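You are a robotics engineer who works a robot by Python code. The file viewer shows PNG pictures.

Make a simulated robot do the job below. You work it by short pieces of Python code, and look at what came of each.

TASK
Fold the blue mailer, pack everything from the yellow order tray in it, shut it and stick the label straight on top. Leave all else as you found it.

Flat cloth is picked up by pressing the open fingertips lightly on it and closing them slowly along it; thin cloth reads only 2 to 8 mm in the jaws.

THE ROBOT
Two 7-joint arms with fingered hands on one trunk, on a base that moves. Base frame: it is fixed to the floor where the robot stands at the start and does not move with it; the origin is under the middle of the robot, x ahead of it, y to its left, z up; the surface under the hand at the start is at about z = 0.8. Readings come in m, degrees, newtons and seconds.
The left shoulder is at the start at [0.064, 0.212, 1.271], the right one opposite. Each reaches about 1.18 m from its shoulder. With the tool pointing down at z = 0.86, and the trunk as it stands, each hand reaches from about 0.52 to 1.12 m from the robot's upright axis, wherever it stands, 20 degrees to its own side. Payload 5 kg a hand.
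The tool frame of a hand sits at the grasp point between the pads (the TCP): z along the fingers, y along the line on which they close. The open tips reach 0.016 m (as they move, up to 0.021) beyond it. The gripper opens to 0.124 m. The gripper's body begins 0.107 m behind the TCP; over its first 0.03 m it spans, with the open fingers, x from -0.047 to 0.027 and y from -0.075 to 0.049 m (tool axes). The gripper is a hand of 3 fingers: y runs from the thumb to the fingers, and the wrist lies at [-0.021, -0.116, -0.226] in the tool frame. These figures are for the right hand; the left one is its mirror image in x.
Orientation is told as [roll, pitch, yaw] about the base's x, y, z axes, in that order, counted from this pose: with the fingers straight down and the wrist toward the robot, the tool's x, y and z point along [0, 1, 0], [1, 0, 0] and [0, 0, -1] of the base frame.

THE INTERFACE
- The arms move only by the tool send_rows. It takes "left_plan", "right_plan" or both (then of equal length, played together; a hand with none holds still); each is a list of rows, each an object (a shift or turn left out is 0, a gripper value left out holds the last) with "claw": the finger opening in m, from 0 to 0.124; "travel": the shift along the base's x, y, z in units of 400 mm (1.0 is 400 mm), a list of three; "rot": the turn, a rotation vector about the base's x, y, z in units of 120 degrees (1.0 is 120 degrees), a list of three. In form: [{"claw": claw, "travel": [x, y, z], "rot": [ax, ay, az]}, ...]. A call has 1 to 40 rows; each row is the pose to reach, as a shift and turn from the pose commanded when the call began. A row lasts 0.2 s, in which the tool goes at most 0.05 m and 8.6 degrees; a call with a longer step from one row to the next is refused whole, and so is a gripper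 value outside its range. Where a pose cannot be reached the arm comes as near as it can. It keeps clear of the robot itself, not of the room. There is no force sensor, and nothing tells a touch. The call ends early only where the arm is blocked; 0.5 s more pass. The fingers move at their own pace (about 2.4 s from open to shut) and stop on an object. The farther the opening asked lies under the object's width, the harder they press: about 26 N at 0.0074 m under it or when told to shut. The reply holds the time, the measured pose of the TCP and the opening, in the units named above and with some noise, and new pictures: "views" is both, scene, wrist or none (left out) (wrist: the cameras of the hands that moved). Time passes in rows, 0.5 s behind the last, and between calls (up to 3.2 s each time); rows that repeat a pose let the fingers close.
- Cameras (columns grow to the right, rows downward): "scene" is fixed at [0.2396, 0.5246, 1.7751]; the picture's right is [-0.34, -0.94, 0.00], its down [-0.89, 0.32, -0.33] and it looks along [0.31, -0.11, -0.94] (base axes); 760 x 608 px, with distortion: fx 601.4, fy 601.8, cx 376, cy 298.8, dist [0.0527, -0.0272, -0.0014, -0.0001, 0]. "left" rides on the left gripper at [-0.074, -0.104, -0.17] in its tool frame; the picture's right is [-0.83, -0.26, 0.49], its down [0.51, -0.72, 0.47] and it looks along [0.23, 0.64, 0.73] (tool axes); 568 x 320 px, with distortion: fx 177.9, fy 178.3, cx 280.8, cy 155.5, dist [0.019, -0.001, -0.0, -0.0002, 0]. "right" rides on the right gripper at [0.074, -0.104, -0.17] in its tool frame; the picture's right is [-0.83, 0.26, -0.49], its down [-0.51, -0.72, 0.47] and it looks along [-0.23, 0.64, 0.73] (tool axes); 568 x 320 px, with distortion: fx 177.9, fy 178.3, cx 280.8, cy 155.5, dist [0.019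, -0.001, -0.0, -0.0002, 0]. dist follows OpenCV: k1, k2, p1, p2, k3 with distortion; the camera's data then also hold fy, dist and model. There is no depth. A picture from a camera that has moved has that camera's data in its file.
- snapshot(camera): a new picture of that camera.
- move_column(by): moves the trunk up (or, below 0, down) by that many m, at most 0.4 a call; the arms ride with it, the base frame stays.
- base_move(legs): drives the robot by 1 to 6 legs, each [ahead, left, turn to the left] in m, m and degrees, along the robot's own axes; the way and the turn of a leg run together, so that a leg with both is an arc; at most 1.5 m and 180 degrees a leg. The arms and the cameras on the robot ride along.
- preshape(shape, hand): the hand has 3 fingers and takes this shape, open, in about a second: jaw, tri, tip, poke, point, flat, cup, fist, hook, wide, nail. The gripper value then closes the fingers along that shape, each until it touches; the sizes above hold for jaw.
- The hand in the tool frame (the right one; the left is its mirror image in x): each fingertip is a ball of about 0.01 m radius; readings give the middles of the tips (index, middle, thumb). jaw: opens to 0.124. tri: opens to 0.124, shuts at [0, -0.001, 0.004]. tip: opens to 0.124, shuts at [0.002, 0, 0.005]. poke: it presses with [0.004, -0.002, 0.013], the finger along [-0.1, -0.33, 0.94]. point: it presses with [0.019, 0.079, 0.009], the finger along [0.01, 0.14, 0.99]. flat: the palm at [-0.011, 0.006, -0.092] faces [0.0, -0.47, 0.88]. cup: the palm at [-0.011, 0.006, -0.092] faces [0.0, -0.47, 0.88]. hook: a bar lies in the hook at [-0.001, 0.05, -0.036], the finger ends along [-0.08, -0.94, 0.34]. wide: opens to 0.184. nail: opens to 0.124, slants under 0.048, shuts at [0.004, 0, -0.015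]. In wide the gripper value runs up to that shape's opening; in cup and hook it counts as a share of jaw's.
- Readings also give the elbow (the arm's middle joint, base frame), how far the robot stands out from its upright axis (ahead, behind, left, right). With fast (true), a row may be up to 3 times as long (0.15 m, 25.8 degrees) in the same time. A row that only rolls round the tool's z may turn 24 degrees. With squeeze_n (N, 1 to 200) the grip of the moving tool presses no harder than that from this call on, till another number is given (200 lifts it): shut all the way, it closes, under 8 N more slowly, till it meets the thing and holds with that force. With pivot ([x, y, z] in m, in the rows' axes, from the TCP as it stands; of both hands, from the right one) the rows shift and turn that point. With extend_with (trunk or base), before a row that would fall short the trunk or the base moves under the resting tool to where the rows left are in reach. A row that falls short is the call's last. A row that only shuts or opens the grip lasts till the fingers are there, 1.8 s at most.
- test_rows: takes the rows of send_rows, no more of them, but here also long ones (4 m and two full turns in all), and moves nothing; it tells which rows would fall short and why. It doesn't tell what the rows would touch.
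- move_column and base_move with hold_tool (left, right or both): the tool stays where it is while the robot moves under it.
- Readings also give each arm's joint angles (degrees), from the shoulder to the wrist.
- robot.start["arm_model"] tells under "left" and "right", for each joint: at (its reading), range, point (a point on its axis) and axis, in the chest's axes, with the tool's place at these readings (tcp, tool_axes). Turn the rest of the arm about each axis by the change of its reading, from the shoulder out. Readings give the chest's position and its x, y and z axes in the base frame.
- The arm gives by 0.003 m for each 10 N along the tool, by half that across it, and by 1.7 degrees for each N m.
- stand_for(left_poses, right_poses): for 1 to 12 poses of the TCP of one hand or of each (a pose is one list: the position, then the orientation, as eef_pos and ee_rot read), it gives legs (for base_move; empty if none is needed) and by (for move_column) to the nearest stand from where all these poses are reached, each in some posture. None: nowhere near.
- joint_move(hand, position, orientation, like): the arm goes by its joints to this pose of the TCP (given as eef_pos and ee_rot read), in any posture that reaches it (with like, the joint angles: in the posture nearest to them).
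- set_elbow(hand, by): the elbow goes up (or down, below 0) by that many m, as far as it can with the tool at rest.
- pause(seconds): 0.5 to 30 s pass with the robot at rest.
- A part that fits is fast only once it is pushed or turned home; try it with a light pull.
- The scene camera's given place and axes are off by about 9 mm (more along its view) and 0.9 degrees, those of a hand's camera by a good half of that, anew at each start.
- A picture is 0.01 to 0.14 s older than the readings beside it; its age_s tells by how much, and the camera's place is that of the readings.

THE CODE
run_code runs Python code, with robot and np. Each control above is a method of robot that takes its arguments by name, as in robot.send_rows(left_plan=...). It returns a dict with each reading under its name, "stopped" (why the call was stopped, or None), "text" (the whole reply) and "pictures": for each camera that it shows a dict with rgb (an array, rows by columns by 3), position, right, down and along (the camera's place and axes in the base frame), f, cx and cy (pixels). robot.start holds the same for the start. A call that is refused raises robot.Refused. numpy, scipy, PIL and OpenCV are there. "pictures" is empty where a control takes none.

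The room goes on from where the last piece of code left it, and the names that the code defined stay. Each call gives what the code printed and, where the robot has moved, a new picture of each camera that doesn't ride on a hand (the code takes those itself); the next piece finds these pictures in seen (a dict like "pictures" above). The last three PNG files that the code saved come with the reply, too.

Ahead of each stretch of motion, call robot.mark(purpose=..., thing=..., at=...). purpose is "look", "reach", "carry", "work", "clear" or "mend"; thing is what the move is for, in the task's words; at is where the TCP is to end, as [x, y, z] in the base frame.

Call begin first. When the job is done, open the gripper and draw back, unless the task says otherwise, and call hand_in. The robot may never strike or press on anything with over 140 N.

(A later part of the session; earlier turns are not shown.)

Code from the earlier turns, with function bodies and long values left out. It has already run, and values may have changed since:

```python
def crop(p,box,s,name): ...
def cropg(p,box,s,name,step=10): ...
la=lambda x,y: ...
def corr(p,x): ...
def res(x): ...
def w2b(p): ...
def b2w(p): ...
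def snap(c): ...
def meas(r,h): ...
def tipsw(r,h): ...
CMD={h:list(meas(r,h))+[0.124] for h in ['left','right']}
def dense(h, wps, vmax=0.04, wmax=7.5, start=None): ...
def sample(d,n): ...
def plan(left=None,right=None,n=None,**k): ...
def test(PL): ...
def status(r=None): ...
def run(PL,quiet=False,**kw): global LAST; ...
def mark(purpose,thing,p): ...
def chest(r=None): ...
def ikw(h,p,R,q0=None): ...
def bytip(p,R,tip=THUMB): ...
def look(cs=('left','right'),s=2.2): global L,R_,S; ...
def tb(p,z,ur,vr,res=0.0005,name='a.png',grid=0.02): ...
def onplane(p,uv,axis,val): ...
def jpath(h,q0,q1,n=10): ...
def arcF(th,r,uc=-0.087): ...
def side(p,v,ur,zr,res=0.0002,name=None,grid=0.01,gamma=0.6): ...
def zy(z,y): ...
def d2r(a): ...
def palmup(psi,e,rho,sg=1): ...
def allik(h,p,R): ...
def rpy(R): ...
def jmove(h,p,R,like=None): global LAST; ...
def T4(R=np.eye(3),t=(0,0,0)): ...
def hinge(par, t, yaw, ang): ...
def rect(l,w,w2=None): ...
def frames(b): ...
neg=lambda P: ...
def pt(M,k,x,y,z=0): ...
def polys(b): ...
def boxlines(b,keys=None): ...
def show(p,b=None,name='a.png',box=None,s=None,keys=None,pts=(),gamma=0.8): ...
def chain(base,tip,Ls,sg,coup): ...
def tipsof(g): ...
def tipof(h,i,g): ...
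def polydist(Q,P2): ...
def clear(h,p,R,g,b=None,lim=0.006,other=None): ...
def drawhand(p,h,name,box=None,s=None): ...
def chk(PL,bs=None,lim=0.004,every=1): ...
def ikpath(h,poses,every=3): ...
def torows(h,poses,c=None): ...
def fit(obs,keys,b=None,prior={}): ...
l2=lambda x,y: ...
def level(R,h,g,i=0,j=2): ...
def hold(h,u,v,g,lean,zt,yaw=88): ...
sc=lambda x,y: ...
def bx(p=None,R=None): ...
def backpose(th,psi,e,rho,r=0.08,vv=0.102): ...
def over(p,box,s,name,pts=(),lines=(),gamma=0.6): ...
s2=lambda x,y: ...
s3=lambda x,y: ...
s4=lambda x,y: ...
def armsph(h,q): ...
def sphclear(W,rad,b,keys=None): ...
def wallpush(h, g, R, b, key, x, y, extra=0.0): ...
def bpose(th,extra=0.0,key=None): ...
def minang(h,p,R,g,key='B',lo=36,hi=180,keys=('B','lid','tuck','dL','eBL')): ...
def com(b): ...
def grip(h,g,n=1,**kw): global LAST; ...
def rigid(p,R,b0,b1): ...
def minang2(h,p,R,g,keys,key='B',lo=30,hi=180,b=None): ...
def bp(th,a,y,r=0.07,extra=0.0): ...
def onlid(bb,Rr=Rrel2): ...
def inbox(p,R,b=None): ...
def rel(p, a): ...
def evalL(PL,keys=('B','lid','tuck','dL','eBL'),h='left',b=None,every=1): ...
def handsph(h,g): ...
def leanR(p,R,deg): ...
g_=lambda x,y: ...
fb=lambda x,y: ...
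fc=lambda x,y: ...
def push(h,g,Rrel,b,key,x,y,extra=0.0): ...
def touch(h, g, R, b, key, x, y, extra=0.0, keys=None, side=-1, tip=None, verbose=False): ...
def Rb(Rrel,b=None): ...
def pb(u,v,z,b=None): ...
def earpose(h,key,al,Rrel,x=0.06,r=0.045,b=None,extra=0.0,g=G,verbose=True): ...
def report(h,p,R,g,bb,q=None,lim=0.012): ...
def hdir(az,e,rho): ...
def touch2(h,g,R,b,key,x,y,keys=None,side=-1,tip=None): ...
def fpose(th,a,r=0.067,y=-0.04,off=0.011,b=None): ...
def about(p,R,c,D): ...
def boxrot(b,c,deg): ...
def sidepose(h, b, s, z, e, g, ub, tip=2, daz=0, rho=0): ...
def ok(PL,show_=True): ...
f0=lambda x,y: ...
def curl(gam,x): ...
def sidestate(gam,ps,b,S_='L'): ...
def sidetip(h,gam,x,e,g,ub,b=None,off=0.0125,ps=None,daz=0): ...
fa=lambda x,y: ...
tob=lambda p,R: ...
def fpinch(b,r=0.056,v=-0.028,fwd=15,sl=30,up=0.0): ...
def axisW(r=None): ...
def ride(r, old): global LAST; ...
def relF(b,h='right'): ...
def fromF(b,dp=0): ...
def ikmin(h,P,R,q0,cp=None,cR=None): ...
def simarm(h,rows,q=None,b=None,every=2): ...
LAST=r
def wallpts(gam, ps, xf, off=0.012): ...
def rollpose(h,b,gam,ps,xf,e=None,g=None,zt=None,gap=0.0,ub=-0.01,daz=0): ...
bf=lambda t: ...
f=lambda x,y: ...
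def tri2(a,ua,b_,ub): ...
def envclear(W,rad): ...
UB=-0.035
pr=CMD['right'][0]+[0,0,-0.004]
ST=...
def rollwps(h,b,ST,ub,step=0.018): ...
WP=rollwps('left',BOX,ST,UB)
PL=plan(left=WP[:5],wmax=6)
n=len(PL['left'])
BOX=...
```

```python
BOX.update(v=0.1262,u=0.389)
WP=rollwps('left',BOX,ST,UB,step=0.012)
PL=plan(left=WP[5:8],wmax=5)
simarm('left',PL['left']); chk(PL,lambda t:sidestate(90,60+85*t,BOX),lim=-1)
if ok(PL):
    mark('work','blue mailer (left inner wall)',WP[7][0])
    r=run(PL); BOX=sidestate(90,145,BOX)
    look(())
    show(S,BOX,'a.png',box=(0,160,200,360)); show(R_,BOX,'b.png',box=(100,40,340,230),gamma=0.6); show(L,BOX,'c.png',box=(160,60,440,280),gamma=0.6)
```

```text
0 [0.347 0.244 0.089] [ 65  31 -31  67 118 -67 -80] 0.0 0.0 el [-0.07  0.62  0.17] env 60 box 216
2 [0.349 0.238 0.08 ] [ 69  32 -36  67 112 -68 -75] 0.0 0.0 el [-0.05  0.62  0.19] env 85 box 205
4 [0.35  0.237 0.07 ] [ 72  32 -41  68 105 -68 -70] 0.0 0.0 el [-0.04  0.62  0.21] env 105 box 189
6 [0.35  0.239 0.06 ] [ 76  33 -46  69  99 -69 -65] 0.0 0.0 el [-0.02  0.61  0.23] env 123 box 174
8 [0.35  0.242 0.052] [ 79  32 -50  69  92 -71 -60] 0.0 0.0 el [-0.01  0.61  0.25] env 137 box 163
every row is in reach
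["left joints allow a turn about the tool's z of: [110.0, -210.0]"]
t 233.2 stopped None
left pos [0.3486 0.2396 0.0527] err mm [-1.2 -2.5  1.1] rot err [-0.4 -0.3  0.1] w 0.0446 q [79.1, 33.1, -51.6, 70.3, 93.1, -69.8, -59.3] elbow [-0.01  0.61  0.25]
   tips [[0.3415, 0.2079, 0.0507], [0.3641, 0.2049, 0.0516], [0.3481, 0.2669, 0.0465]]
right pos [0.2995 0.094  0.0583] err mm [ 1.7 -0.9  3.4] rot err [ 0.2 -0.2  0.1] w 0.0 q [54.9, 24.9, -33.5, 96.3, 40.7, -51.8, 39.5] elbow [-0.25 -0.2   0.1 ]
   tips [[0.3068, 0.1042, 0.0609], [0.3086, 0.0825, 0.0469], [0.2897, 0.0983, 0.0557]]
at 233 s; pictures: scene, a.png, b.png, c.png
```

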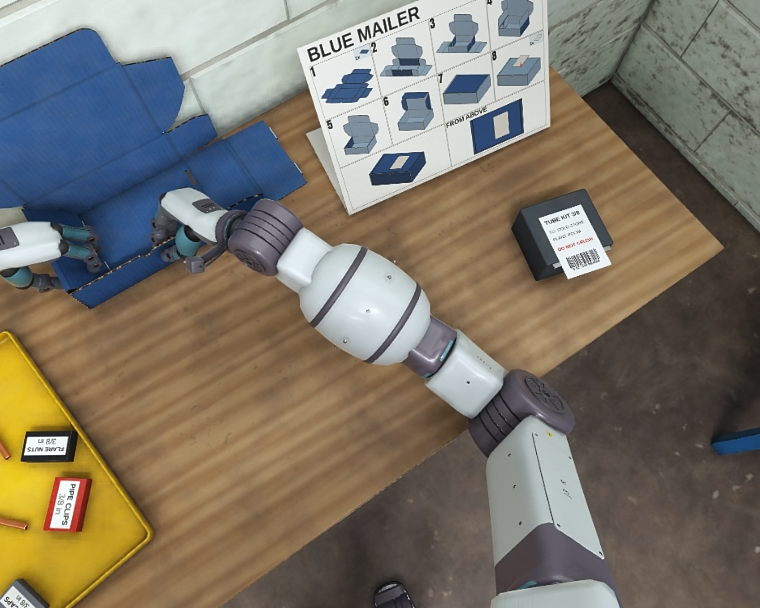

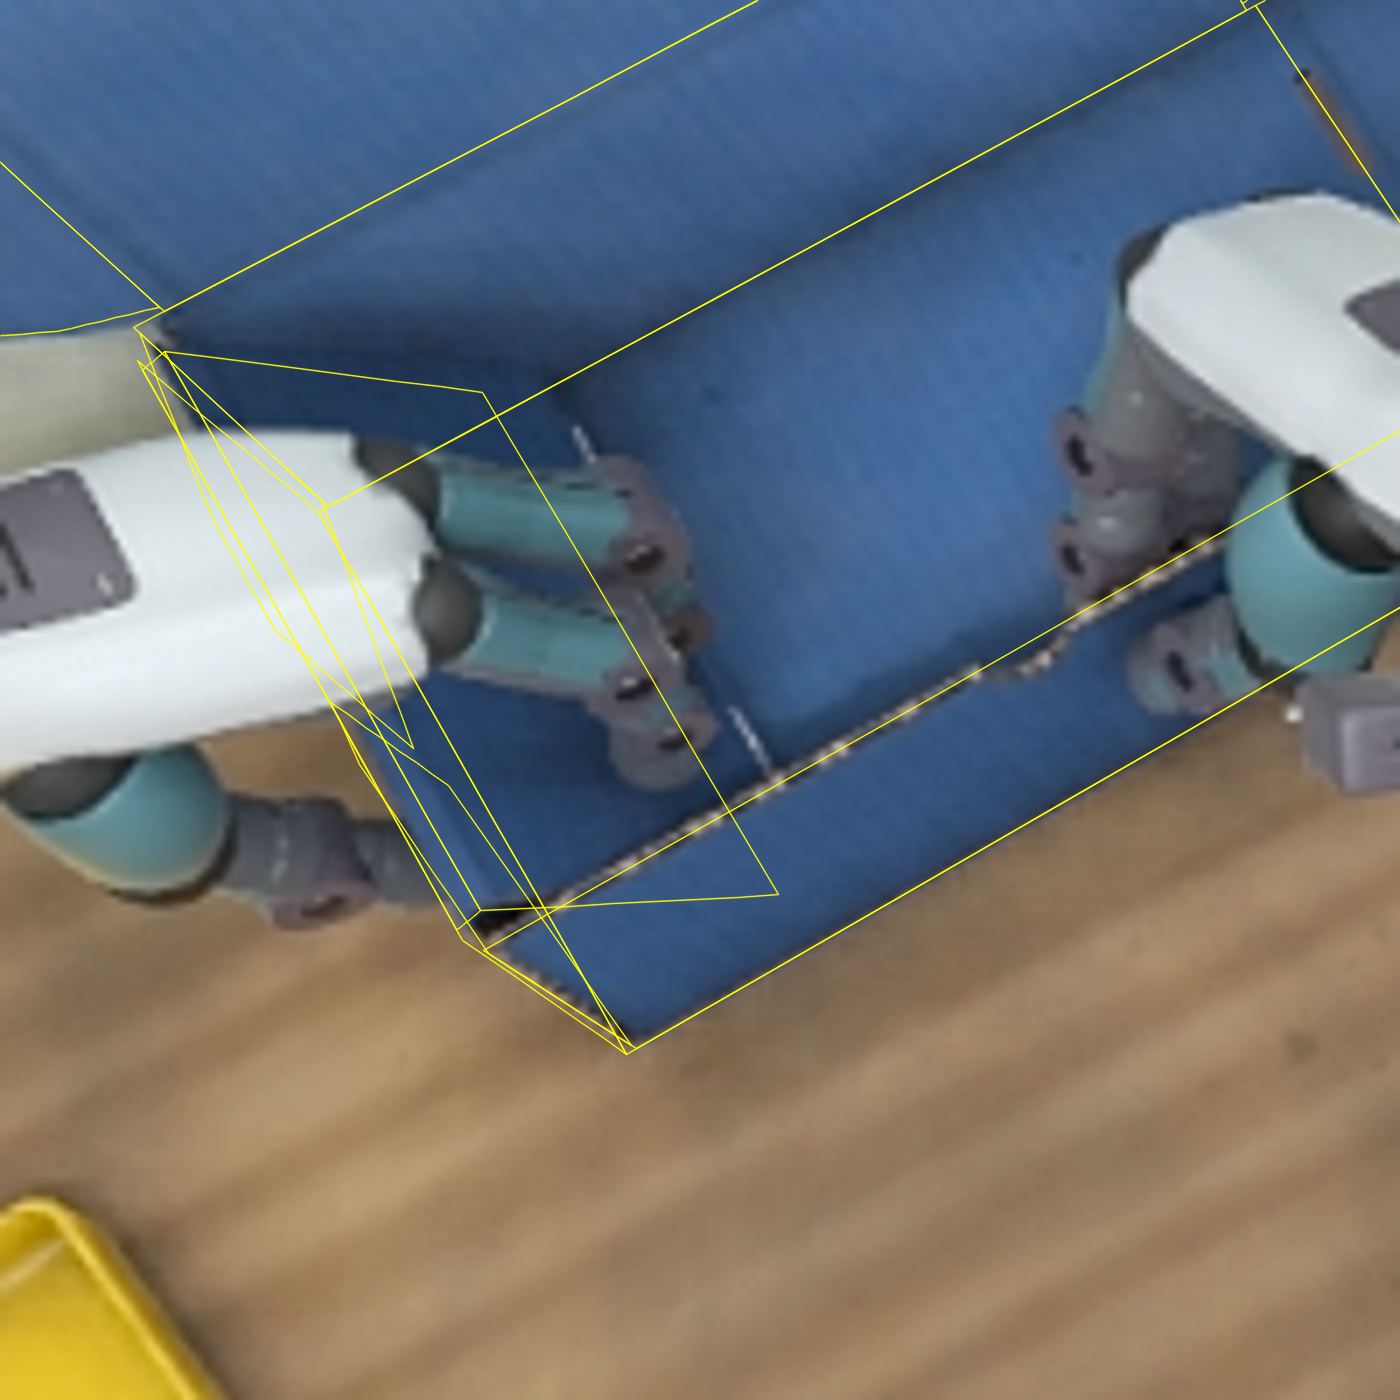

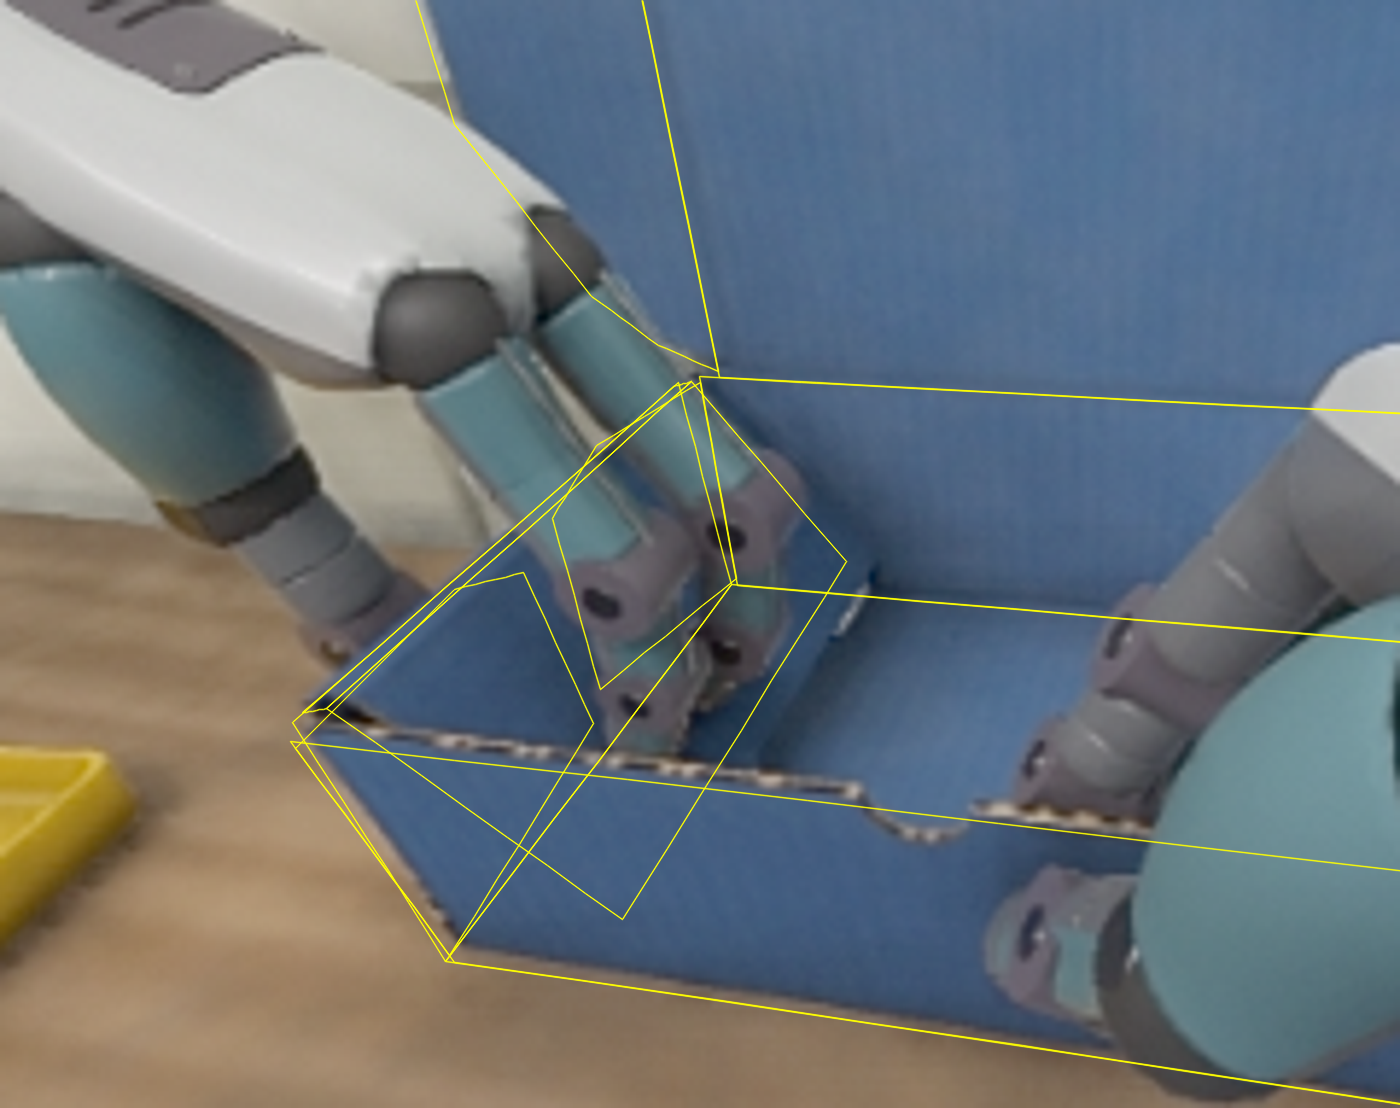

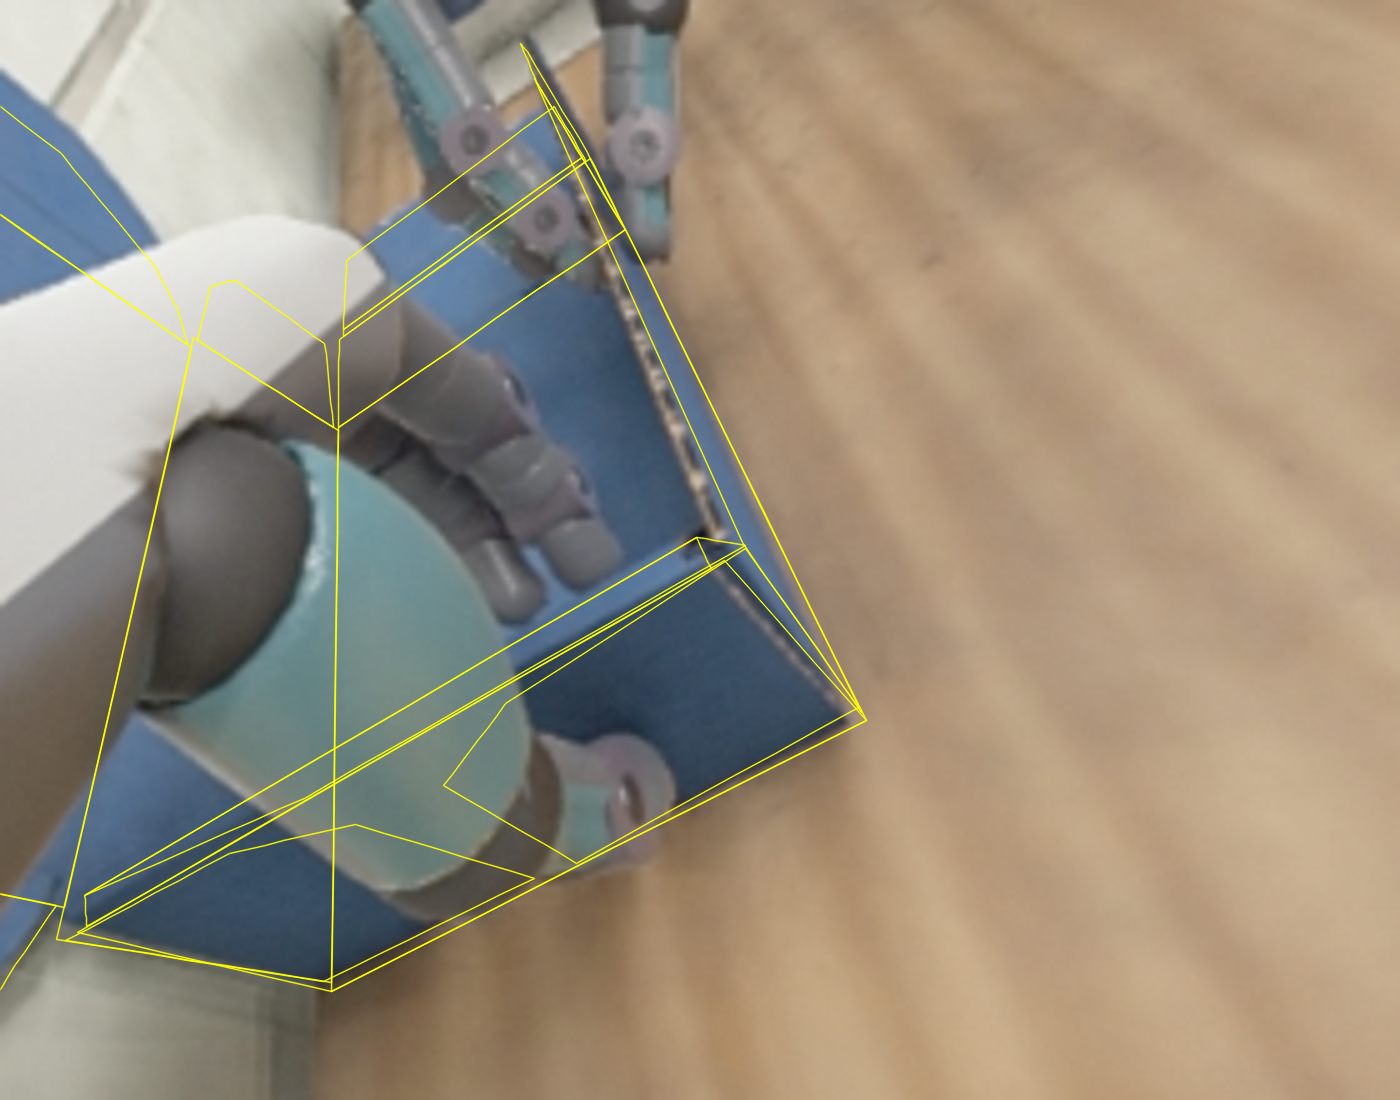

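```python
BOX.update(v=0.1242,u=0.3895,yaw=0.0)
Rv=Rb(hdir(-90,90,0),BOX); u0=CMD['left'][0][0]
PL=plan(left=[([u0,0.243,0.043],Rb(hdir(-90,87,0),BOX),0.026,0.006),([u0,0.248,0.035],Rv,0.012,0.006),([u0,0.2525,0.033],Rv,0.0,0.004)],wmax=4)
PL['left']+=[PL['left'][-1]]*2
print(len(PL['left']), clear('left',*PL['left'][-1][:2],0.009,sidestate(90,180,BOX),0.006))
if ok(PL):
    mark('work','blue mailer (left inner wall)',PL['left'][-1][0])
    r=run(PL); BOX=sidestate(90,180,BOX)
    look(())
    crop(S,(0,180,160,340),8,'a.png'); show(R_,BOX,'b.png',box=(100,40,340,230),gamma=0.6,keys=['base','iL','sL']); show(L,BOX,'c.png',box=(160,60,440,280),gamma=0.6,keys=['base','oL','sL'])
```

```text
7 {'eFL': ('thumb', -2), 'oL': ('thumb', -1), 'iL': ('middle', 0)}
every row is in reach
["left joints allow a turn about the tool's z of: [110.0, -150.0]"]
t 235.2 stopped None
left pos [0.3491 0.25   0.0345] err mm [-0.7 -2.5  1.5] rot err [-0.8 -0.3  0.1] w 0.0298 q [80.3, 32.5, -54.2, 69.4, 89.2, -71.2, -57.7] elbow [-0.    0.61  0.25]
   tips [[0.3416, 0.225, 0.0302], [0.3646, 0.224, 0.0316], [0.3476, 0.2666, 0.0325]]
right pos [0.2987 0.0949 0.0586] err mm [ 0.8 -0.1  3.7] rot err [ 0.4 -0.2  0.1] w 0.0 q [54.8, 24.8, -33.6, 96.3, 40.7, -51.7, 39.5] elbow [-0.25 -0.2   0.1 ]
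   tips [[0.306, 0.1051, 0.0612], [0.3078, 0.0834, 0.0472], [0.2889, 0.0991, 0.056]]
at 235 s; pictures: scene, a.png, b.png, c.png
```

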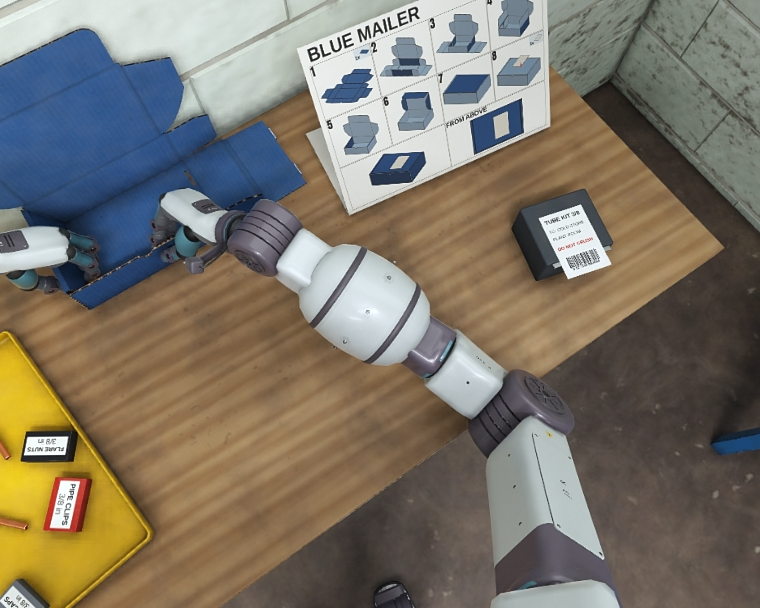

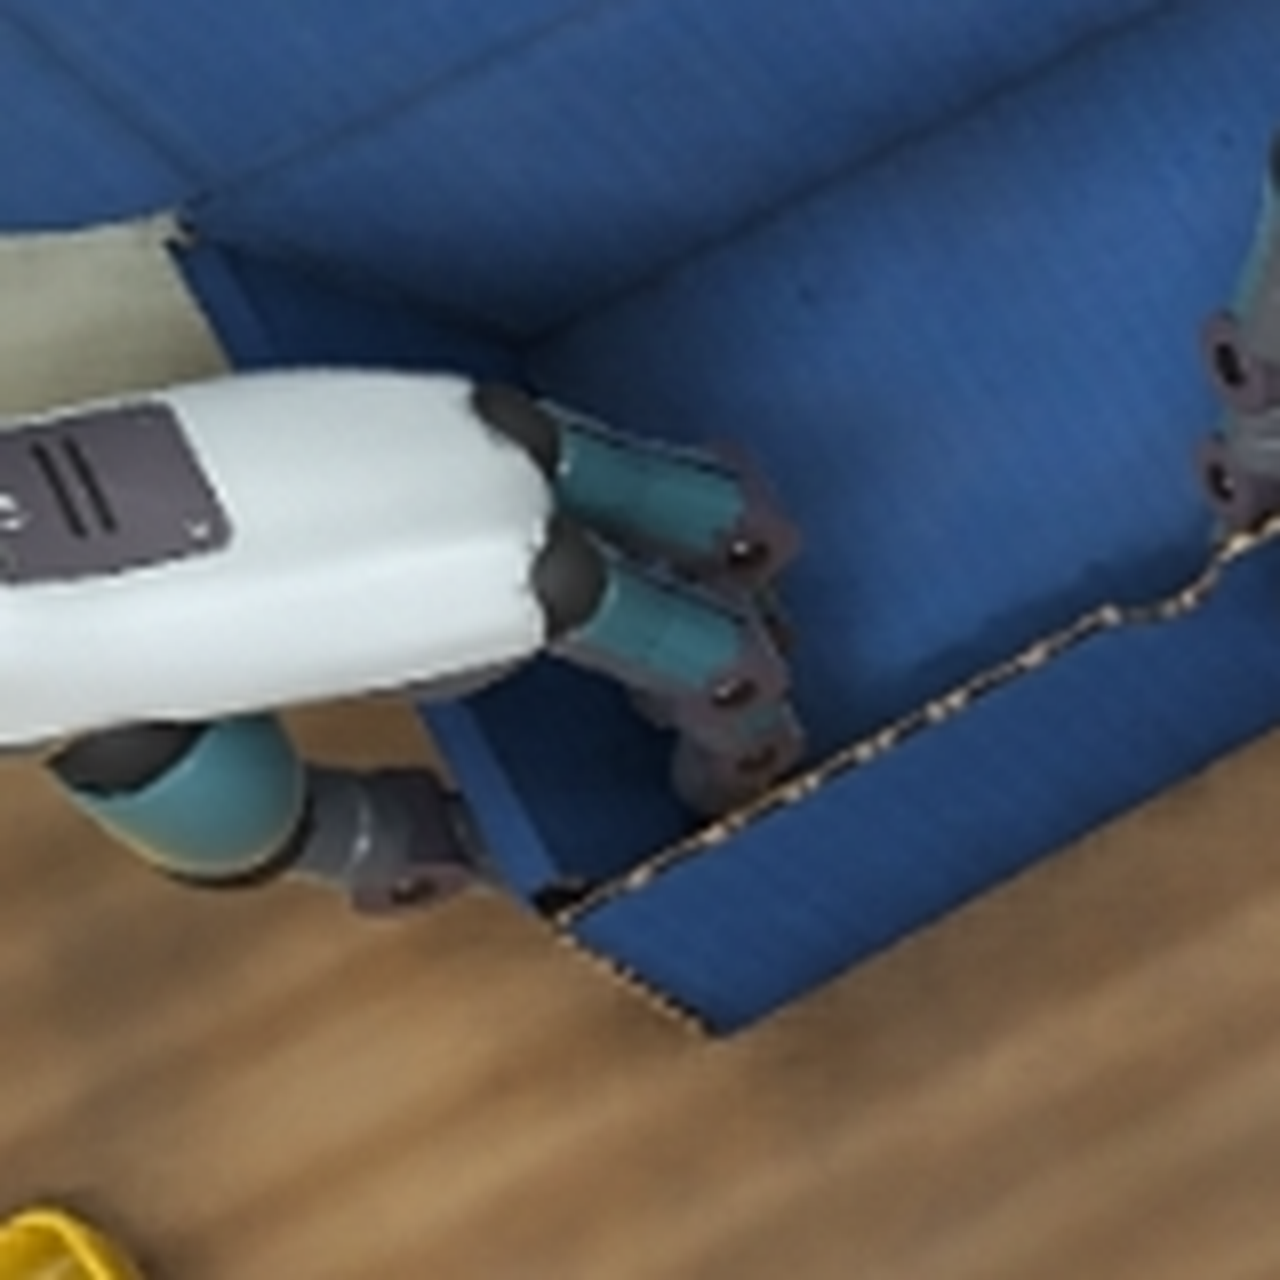

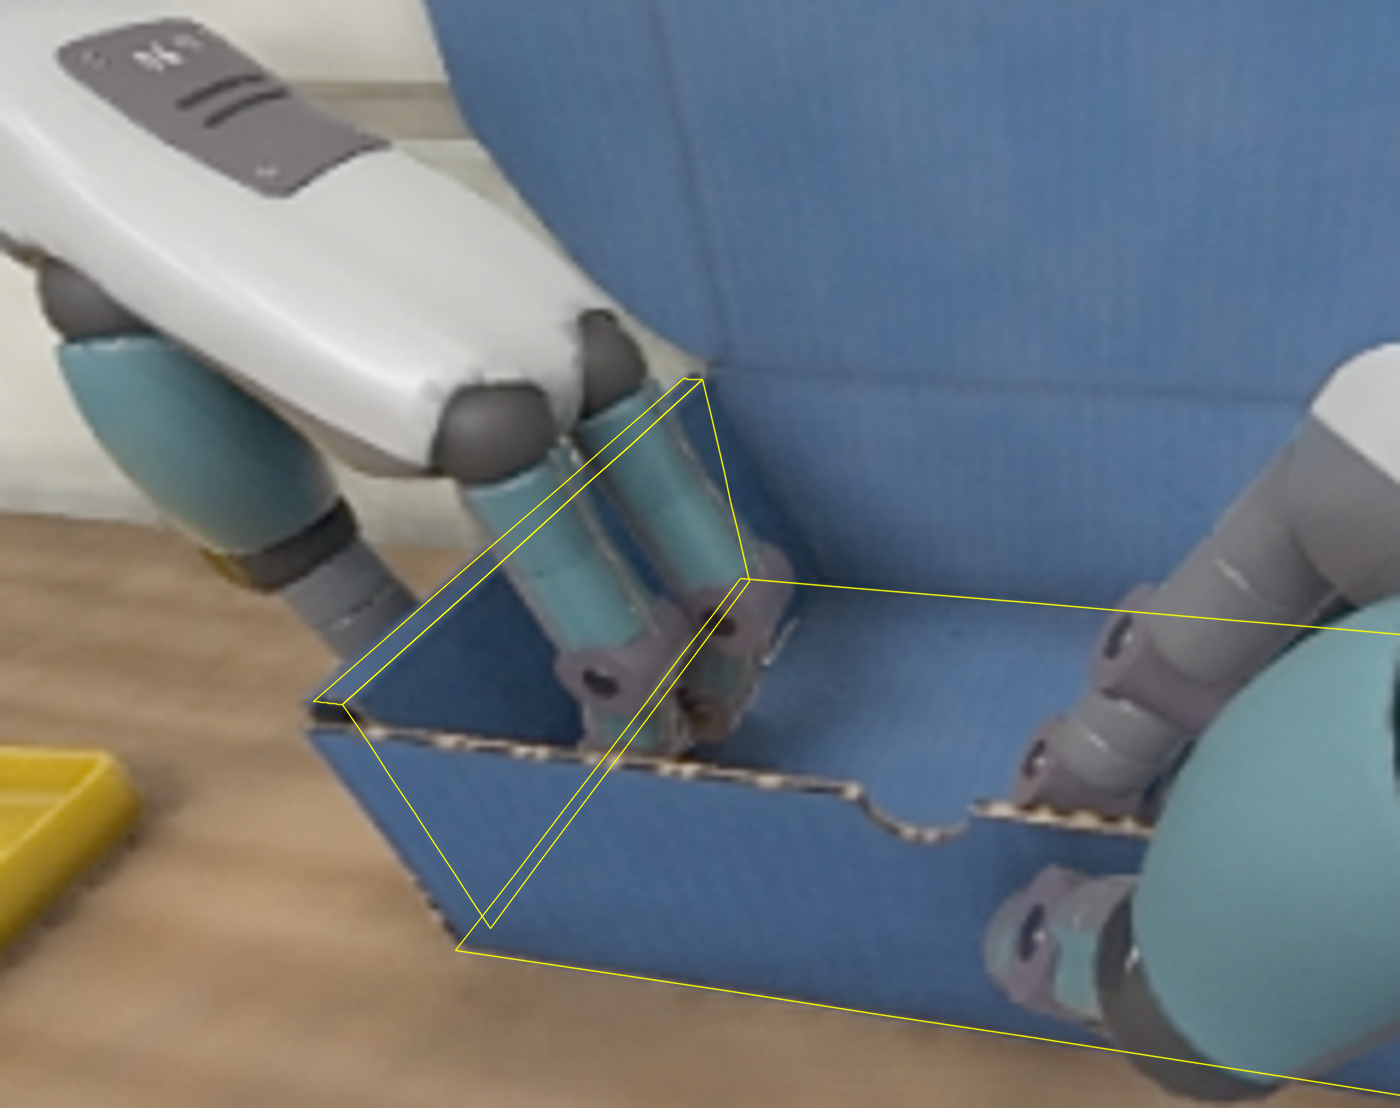

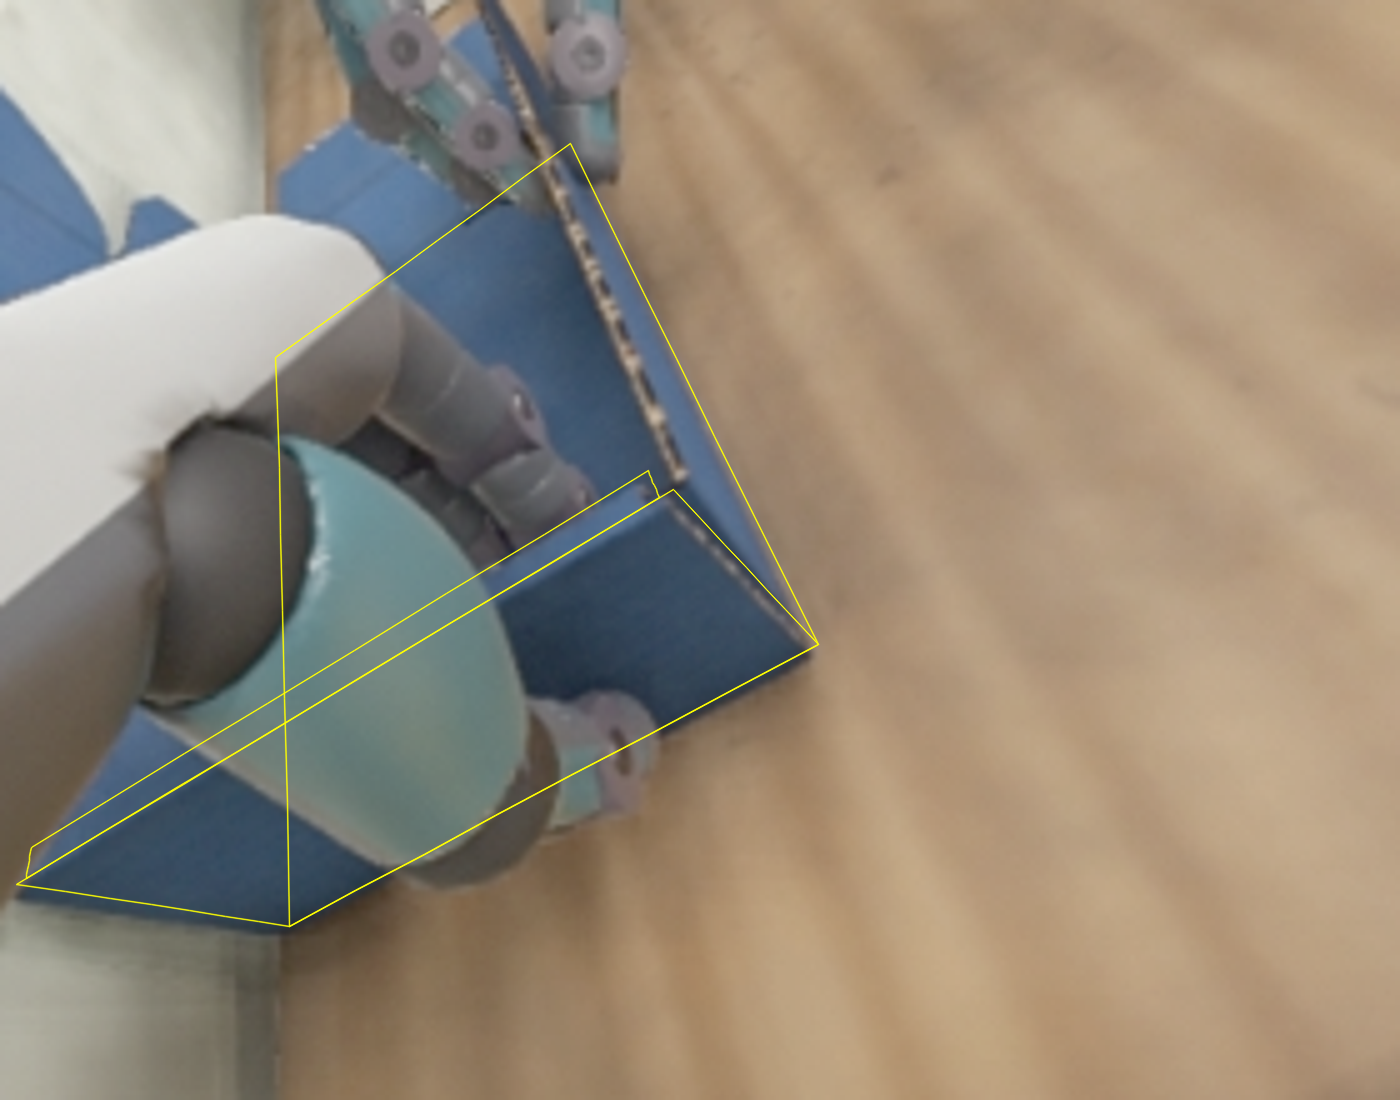

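```python
b1=sidestate(90,165,BOX)
show(R_,b1,'b.png',box=(200,90,270,170),gamma=0.6,keys=['base','iL','sL'],s=16)
cropg(R_,(200,90,270,170),16,'c.png') if 'cropg' in dir() else None
show(S,b1,'a.png',box=(10,195,110,295),gamma=0.6,keys=['base','iL','sL'])
```

```text
at 235 s; pictures: b.png, c.png, a.png
```

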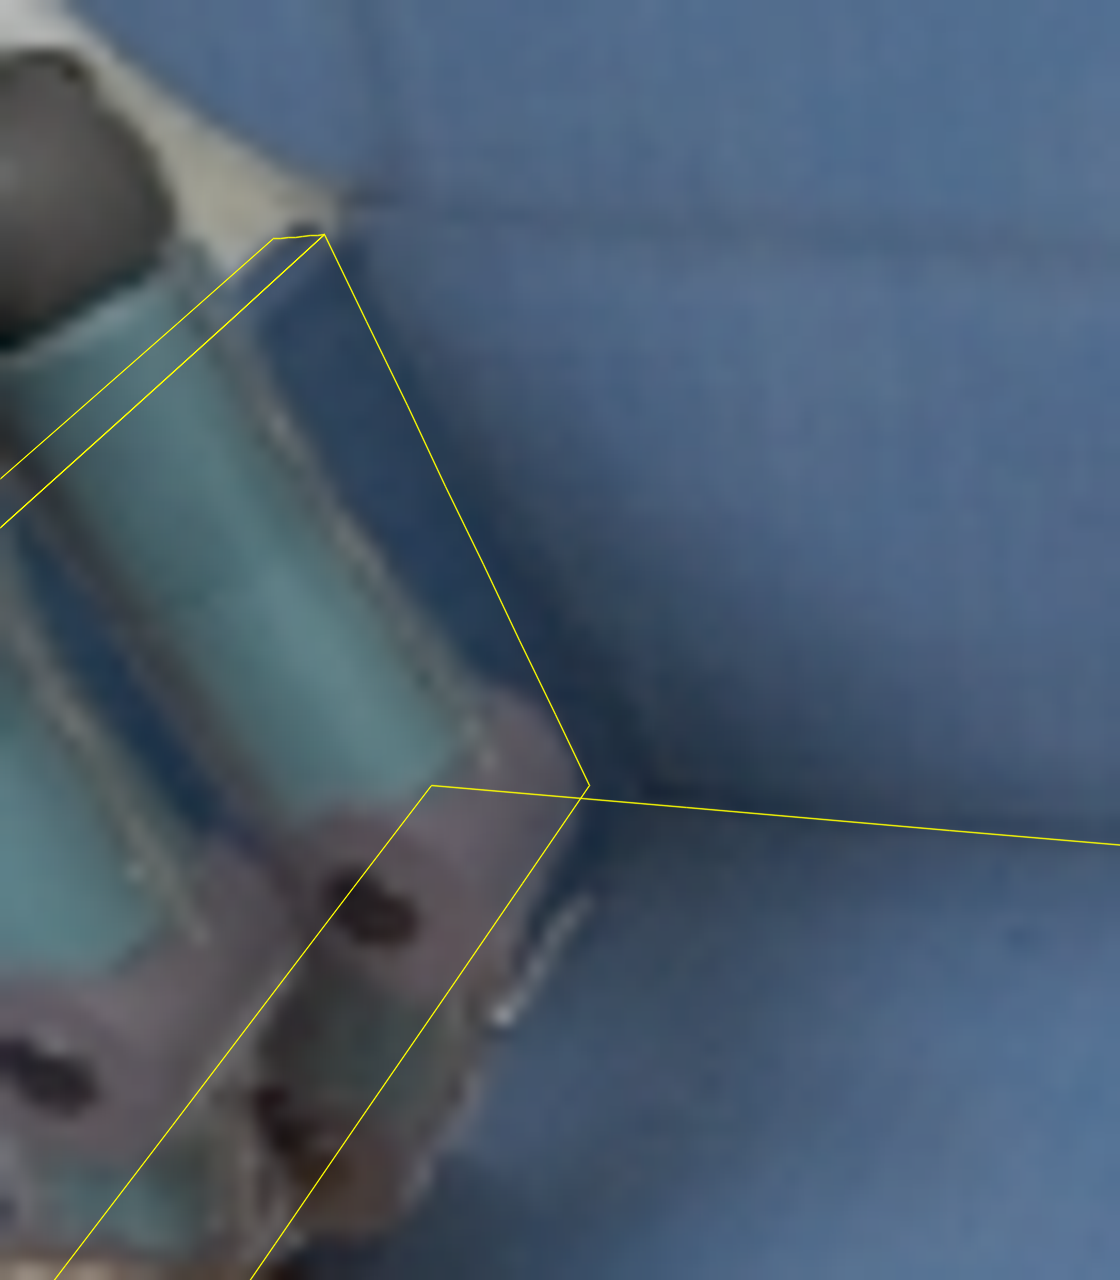

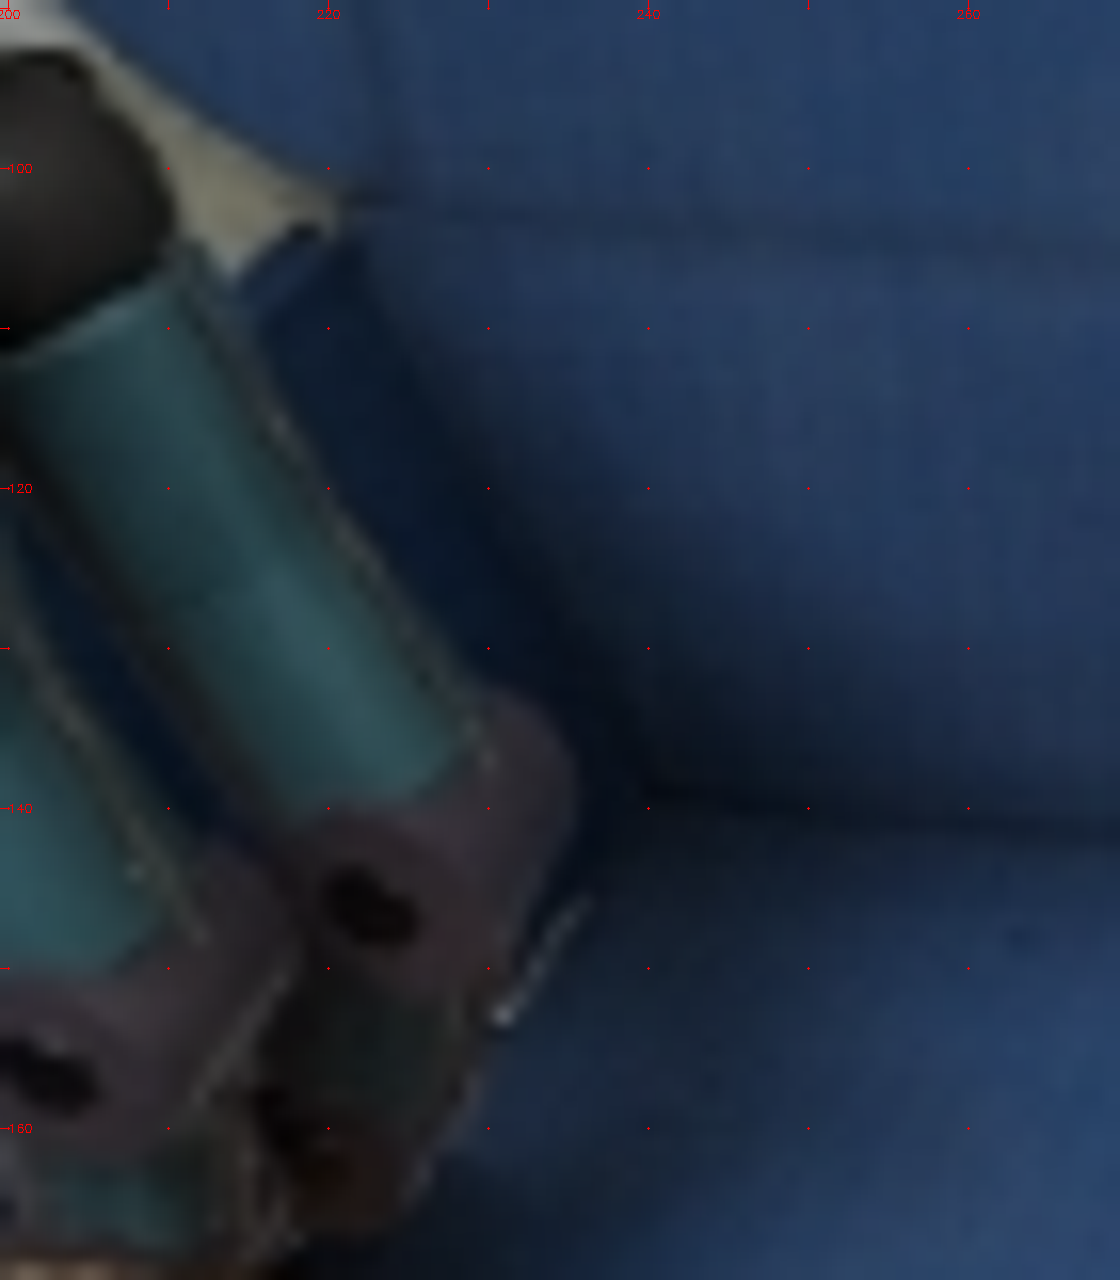

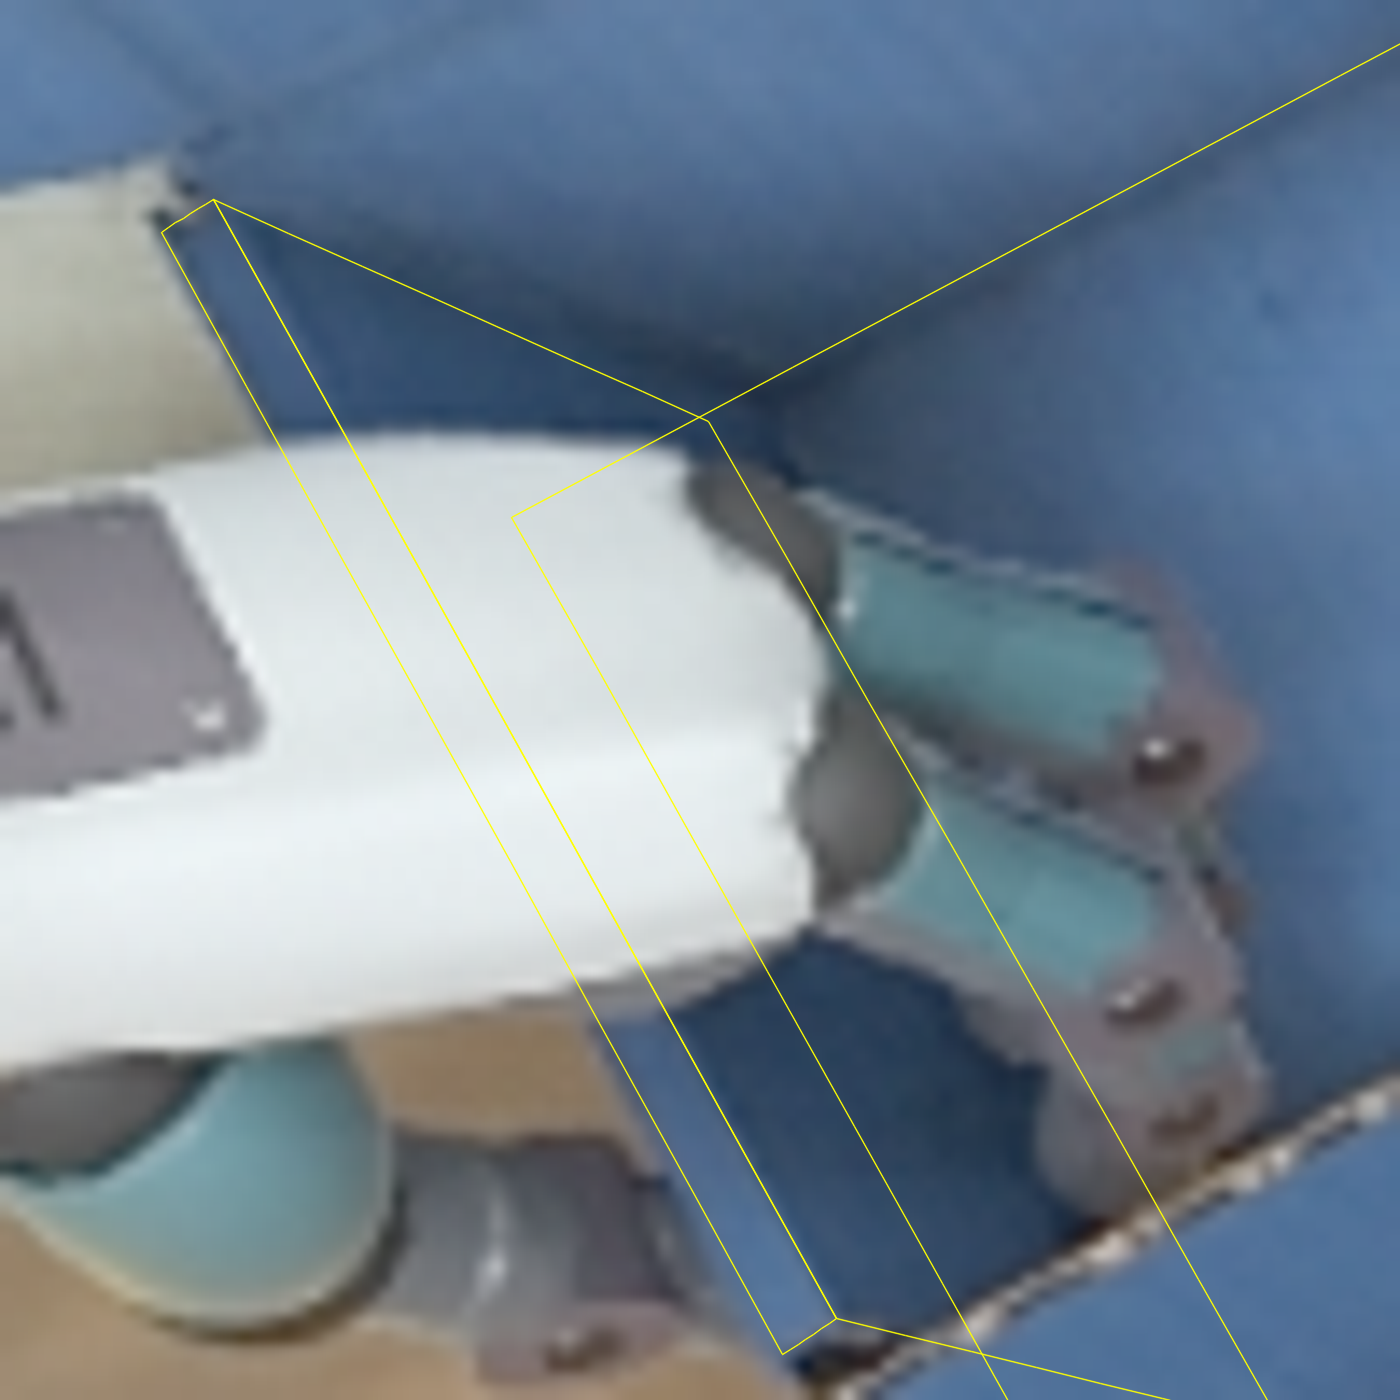

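```python
p=CMD['left'][0].copy()
Ra=Rb(hdir(-90,91,0),BOX); Rb_=Rb(hdir(-90,82,0),BOX)
W=[([p[0],0.2535,0.0185],Ra,0.0,0.005),([p[0],0.2545,0.0205],Rb_,0.0,0.002)]
PL=plan(left=W,wmax=3); PL['left']+=[PL['left'][-1]]
for w in W: print(clear('left',w[0],w[1],0.022,sidestate(90,165,BOX),0.006))
if ok(PL):
    mark('work','blue mailer (left inner wall tabs)',W[-1][0])
    r=run(PL)
    look(())
    show(S,b1,'a.png',box=(10,195,130,315),gamma=0.6,keys=['base','iL','sL']); show(R_,b1,'b.png',box=(130,70,290,220),gamma=0.6,keys=['base','iL','sL'])
```

```text
{'base': ('middle', 1), 'eFL': ('thumb', 6), 'iL': ('index', -9), 'table': ('middle', 3)}
{'eFL': ('thumb', 6), 'iL': ('index', -10), 'table': ('thumb', 3)}
every row is in reach
["left joints allow a turn about the tool's z of: [110.0, -220.0]"]
t 237.0 stopped None
left pos [0.3491 0.2517 0.0317] err mm [-0.7 -2.8 11.2] rot err [-0.5 -0.5  0.2] w 0.0297 q [76.9, 32.9, -49.7, 68.1, 94.7, -69.3, -63.8] elbow [-0.02  0.61  0.23]
   tips [[0.3401, 0.2274, 0.031], [0.3643, 0.2265, 0.0317], [0.348, 0.2657, 0.0302]]
right pos [0.2975 0.0942 0.0586] err mm [-0.3 -0.8  3.7] rot err [ 0.1 -0.3  0.1] w 0.0 q [54.8, 24.8, -33.6, 96.3, 40.6, -51.7, 39.5] elbow [-0.25 -0.2   0.1 ]
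   tips [[0.3048, 0.1044, 0.0612], [0.3063, 0.0842, 0.0468], [0.2879, 0.0973, 0.055]]
at 237 s; pictures: scene, a.png, b.png
```

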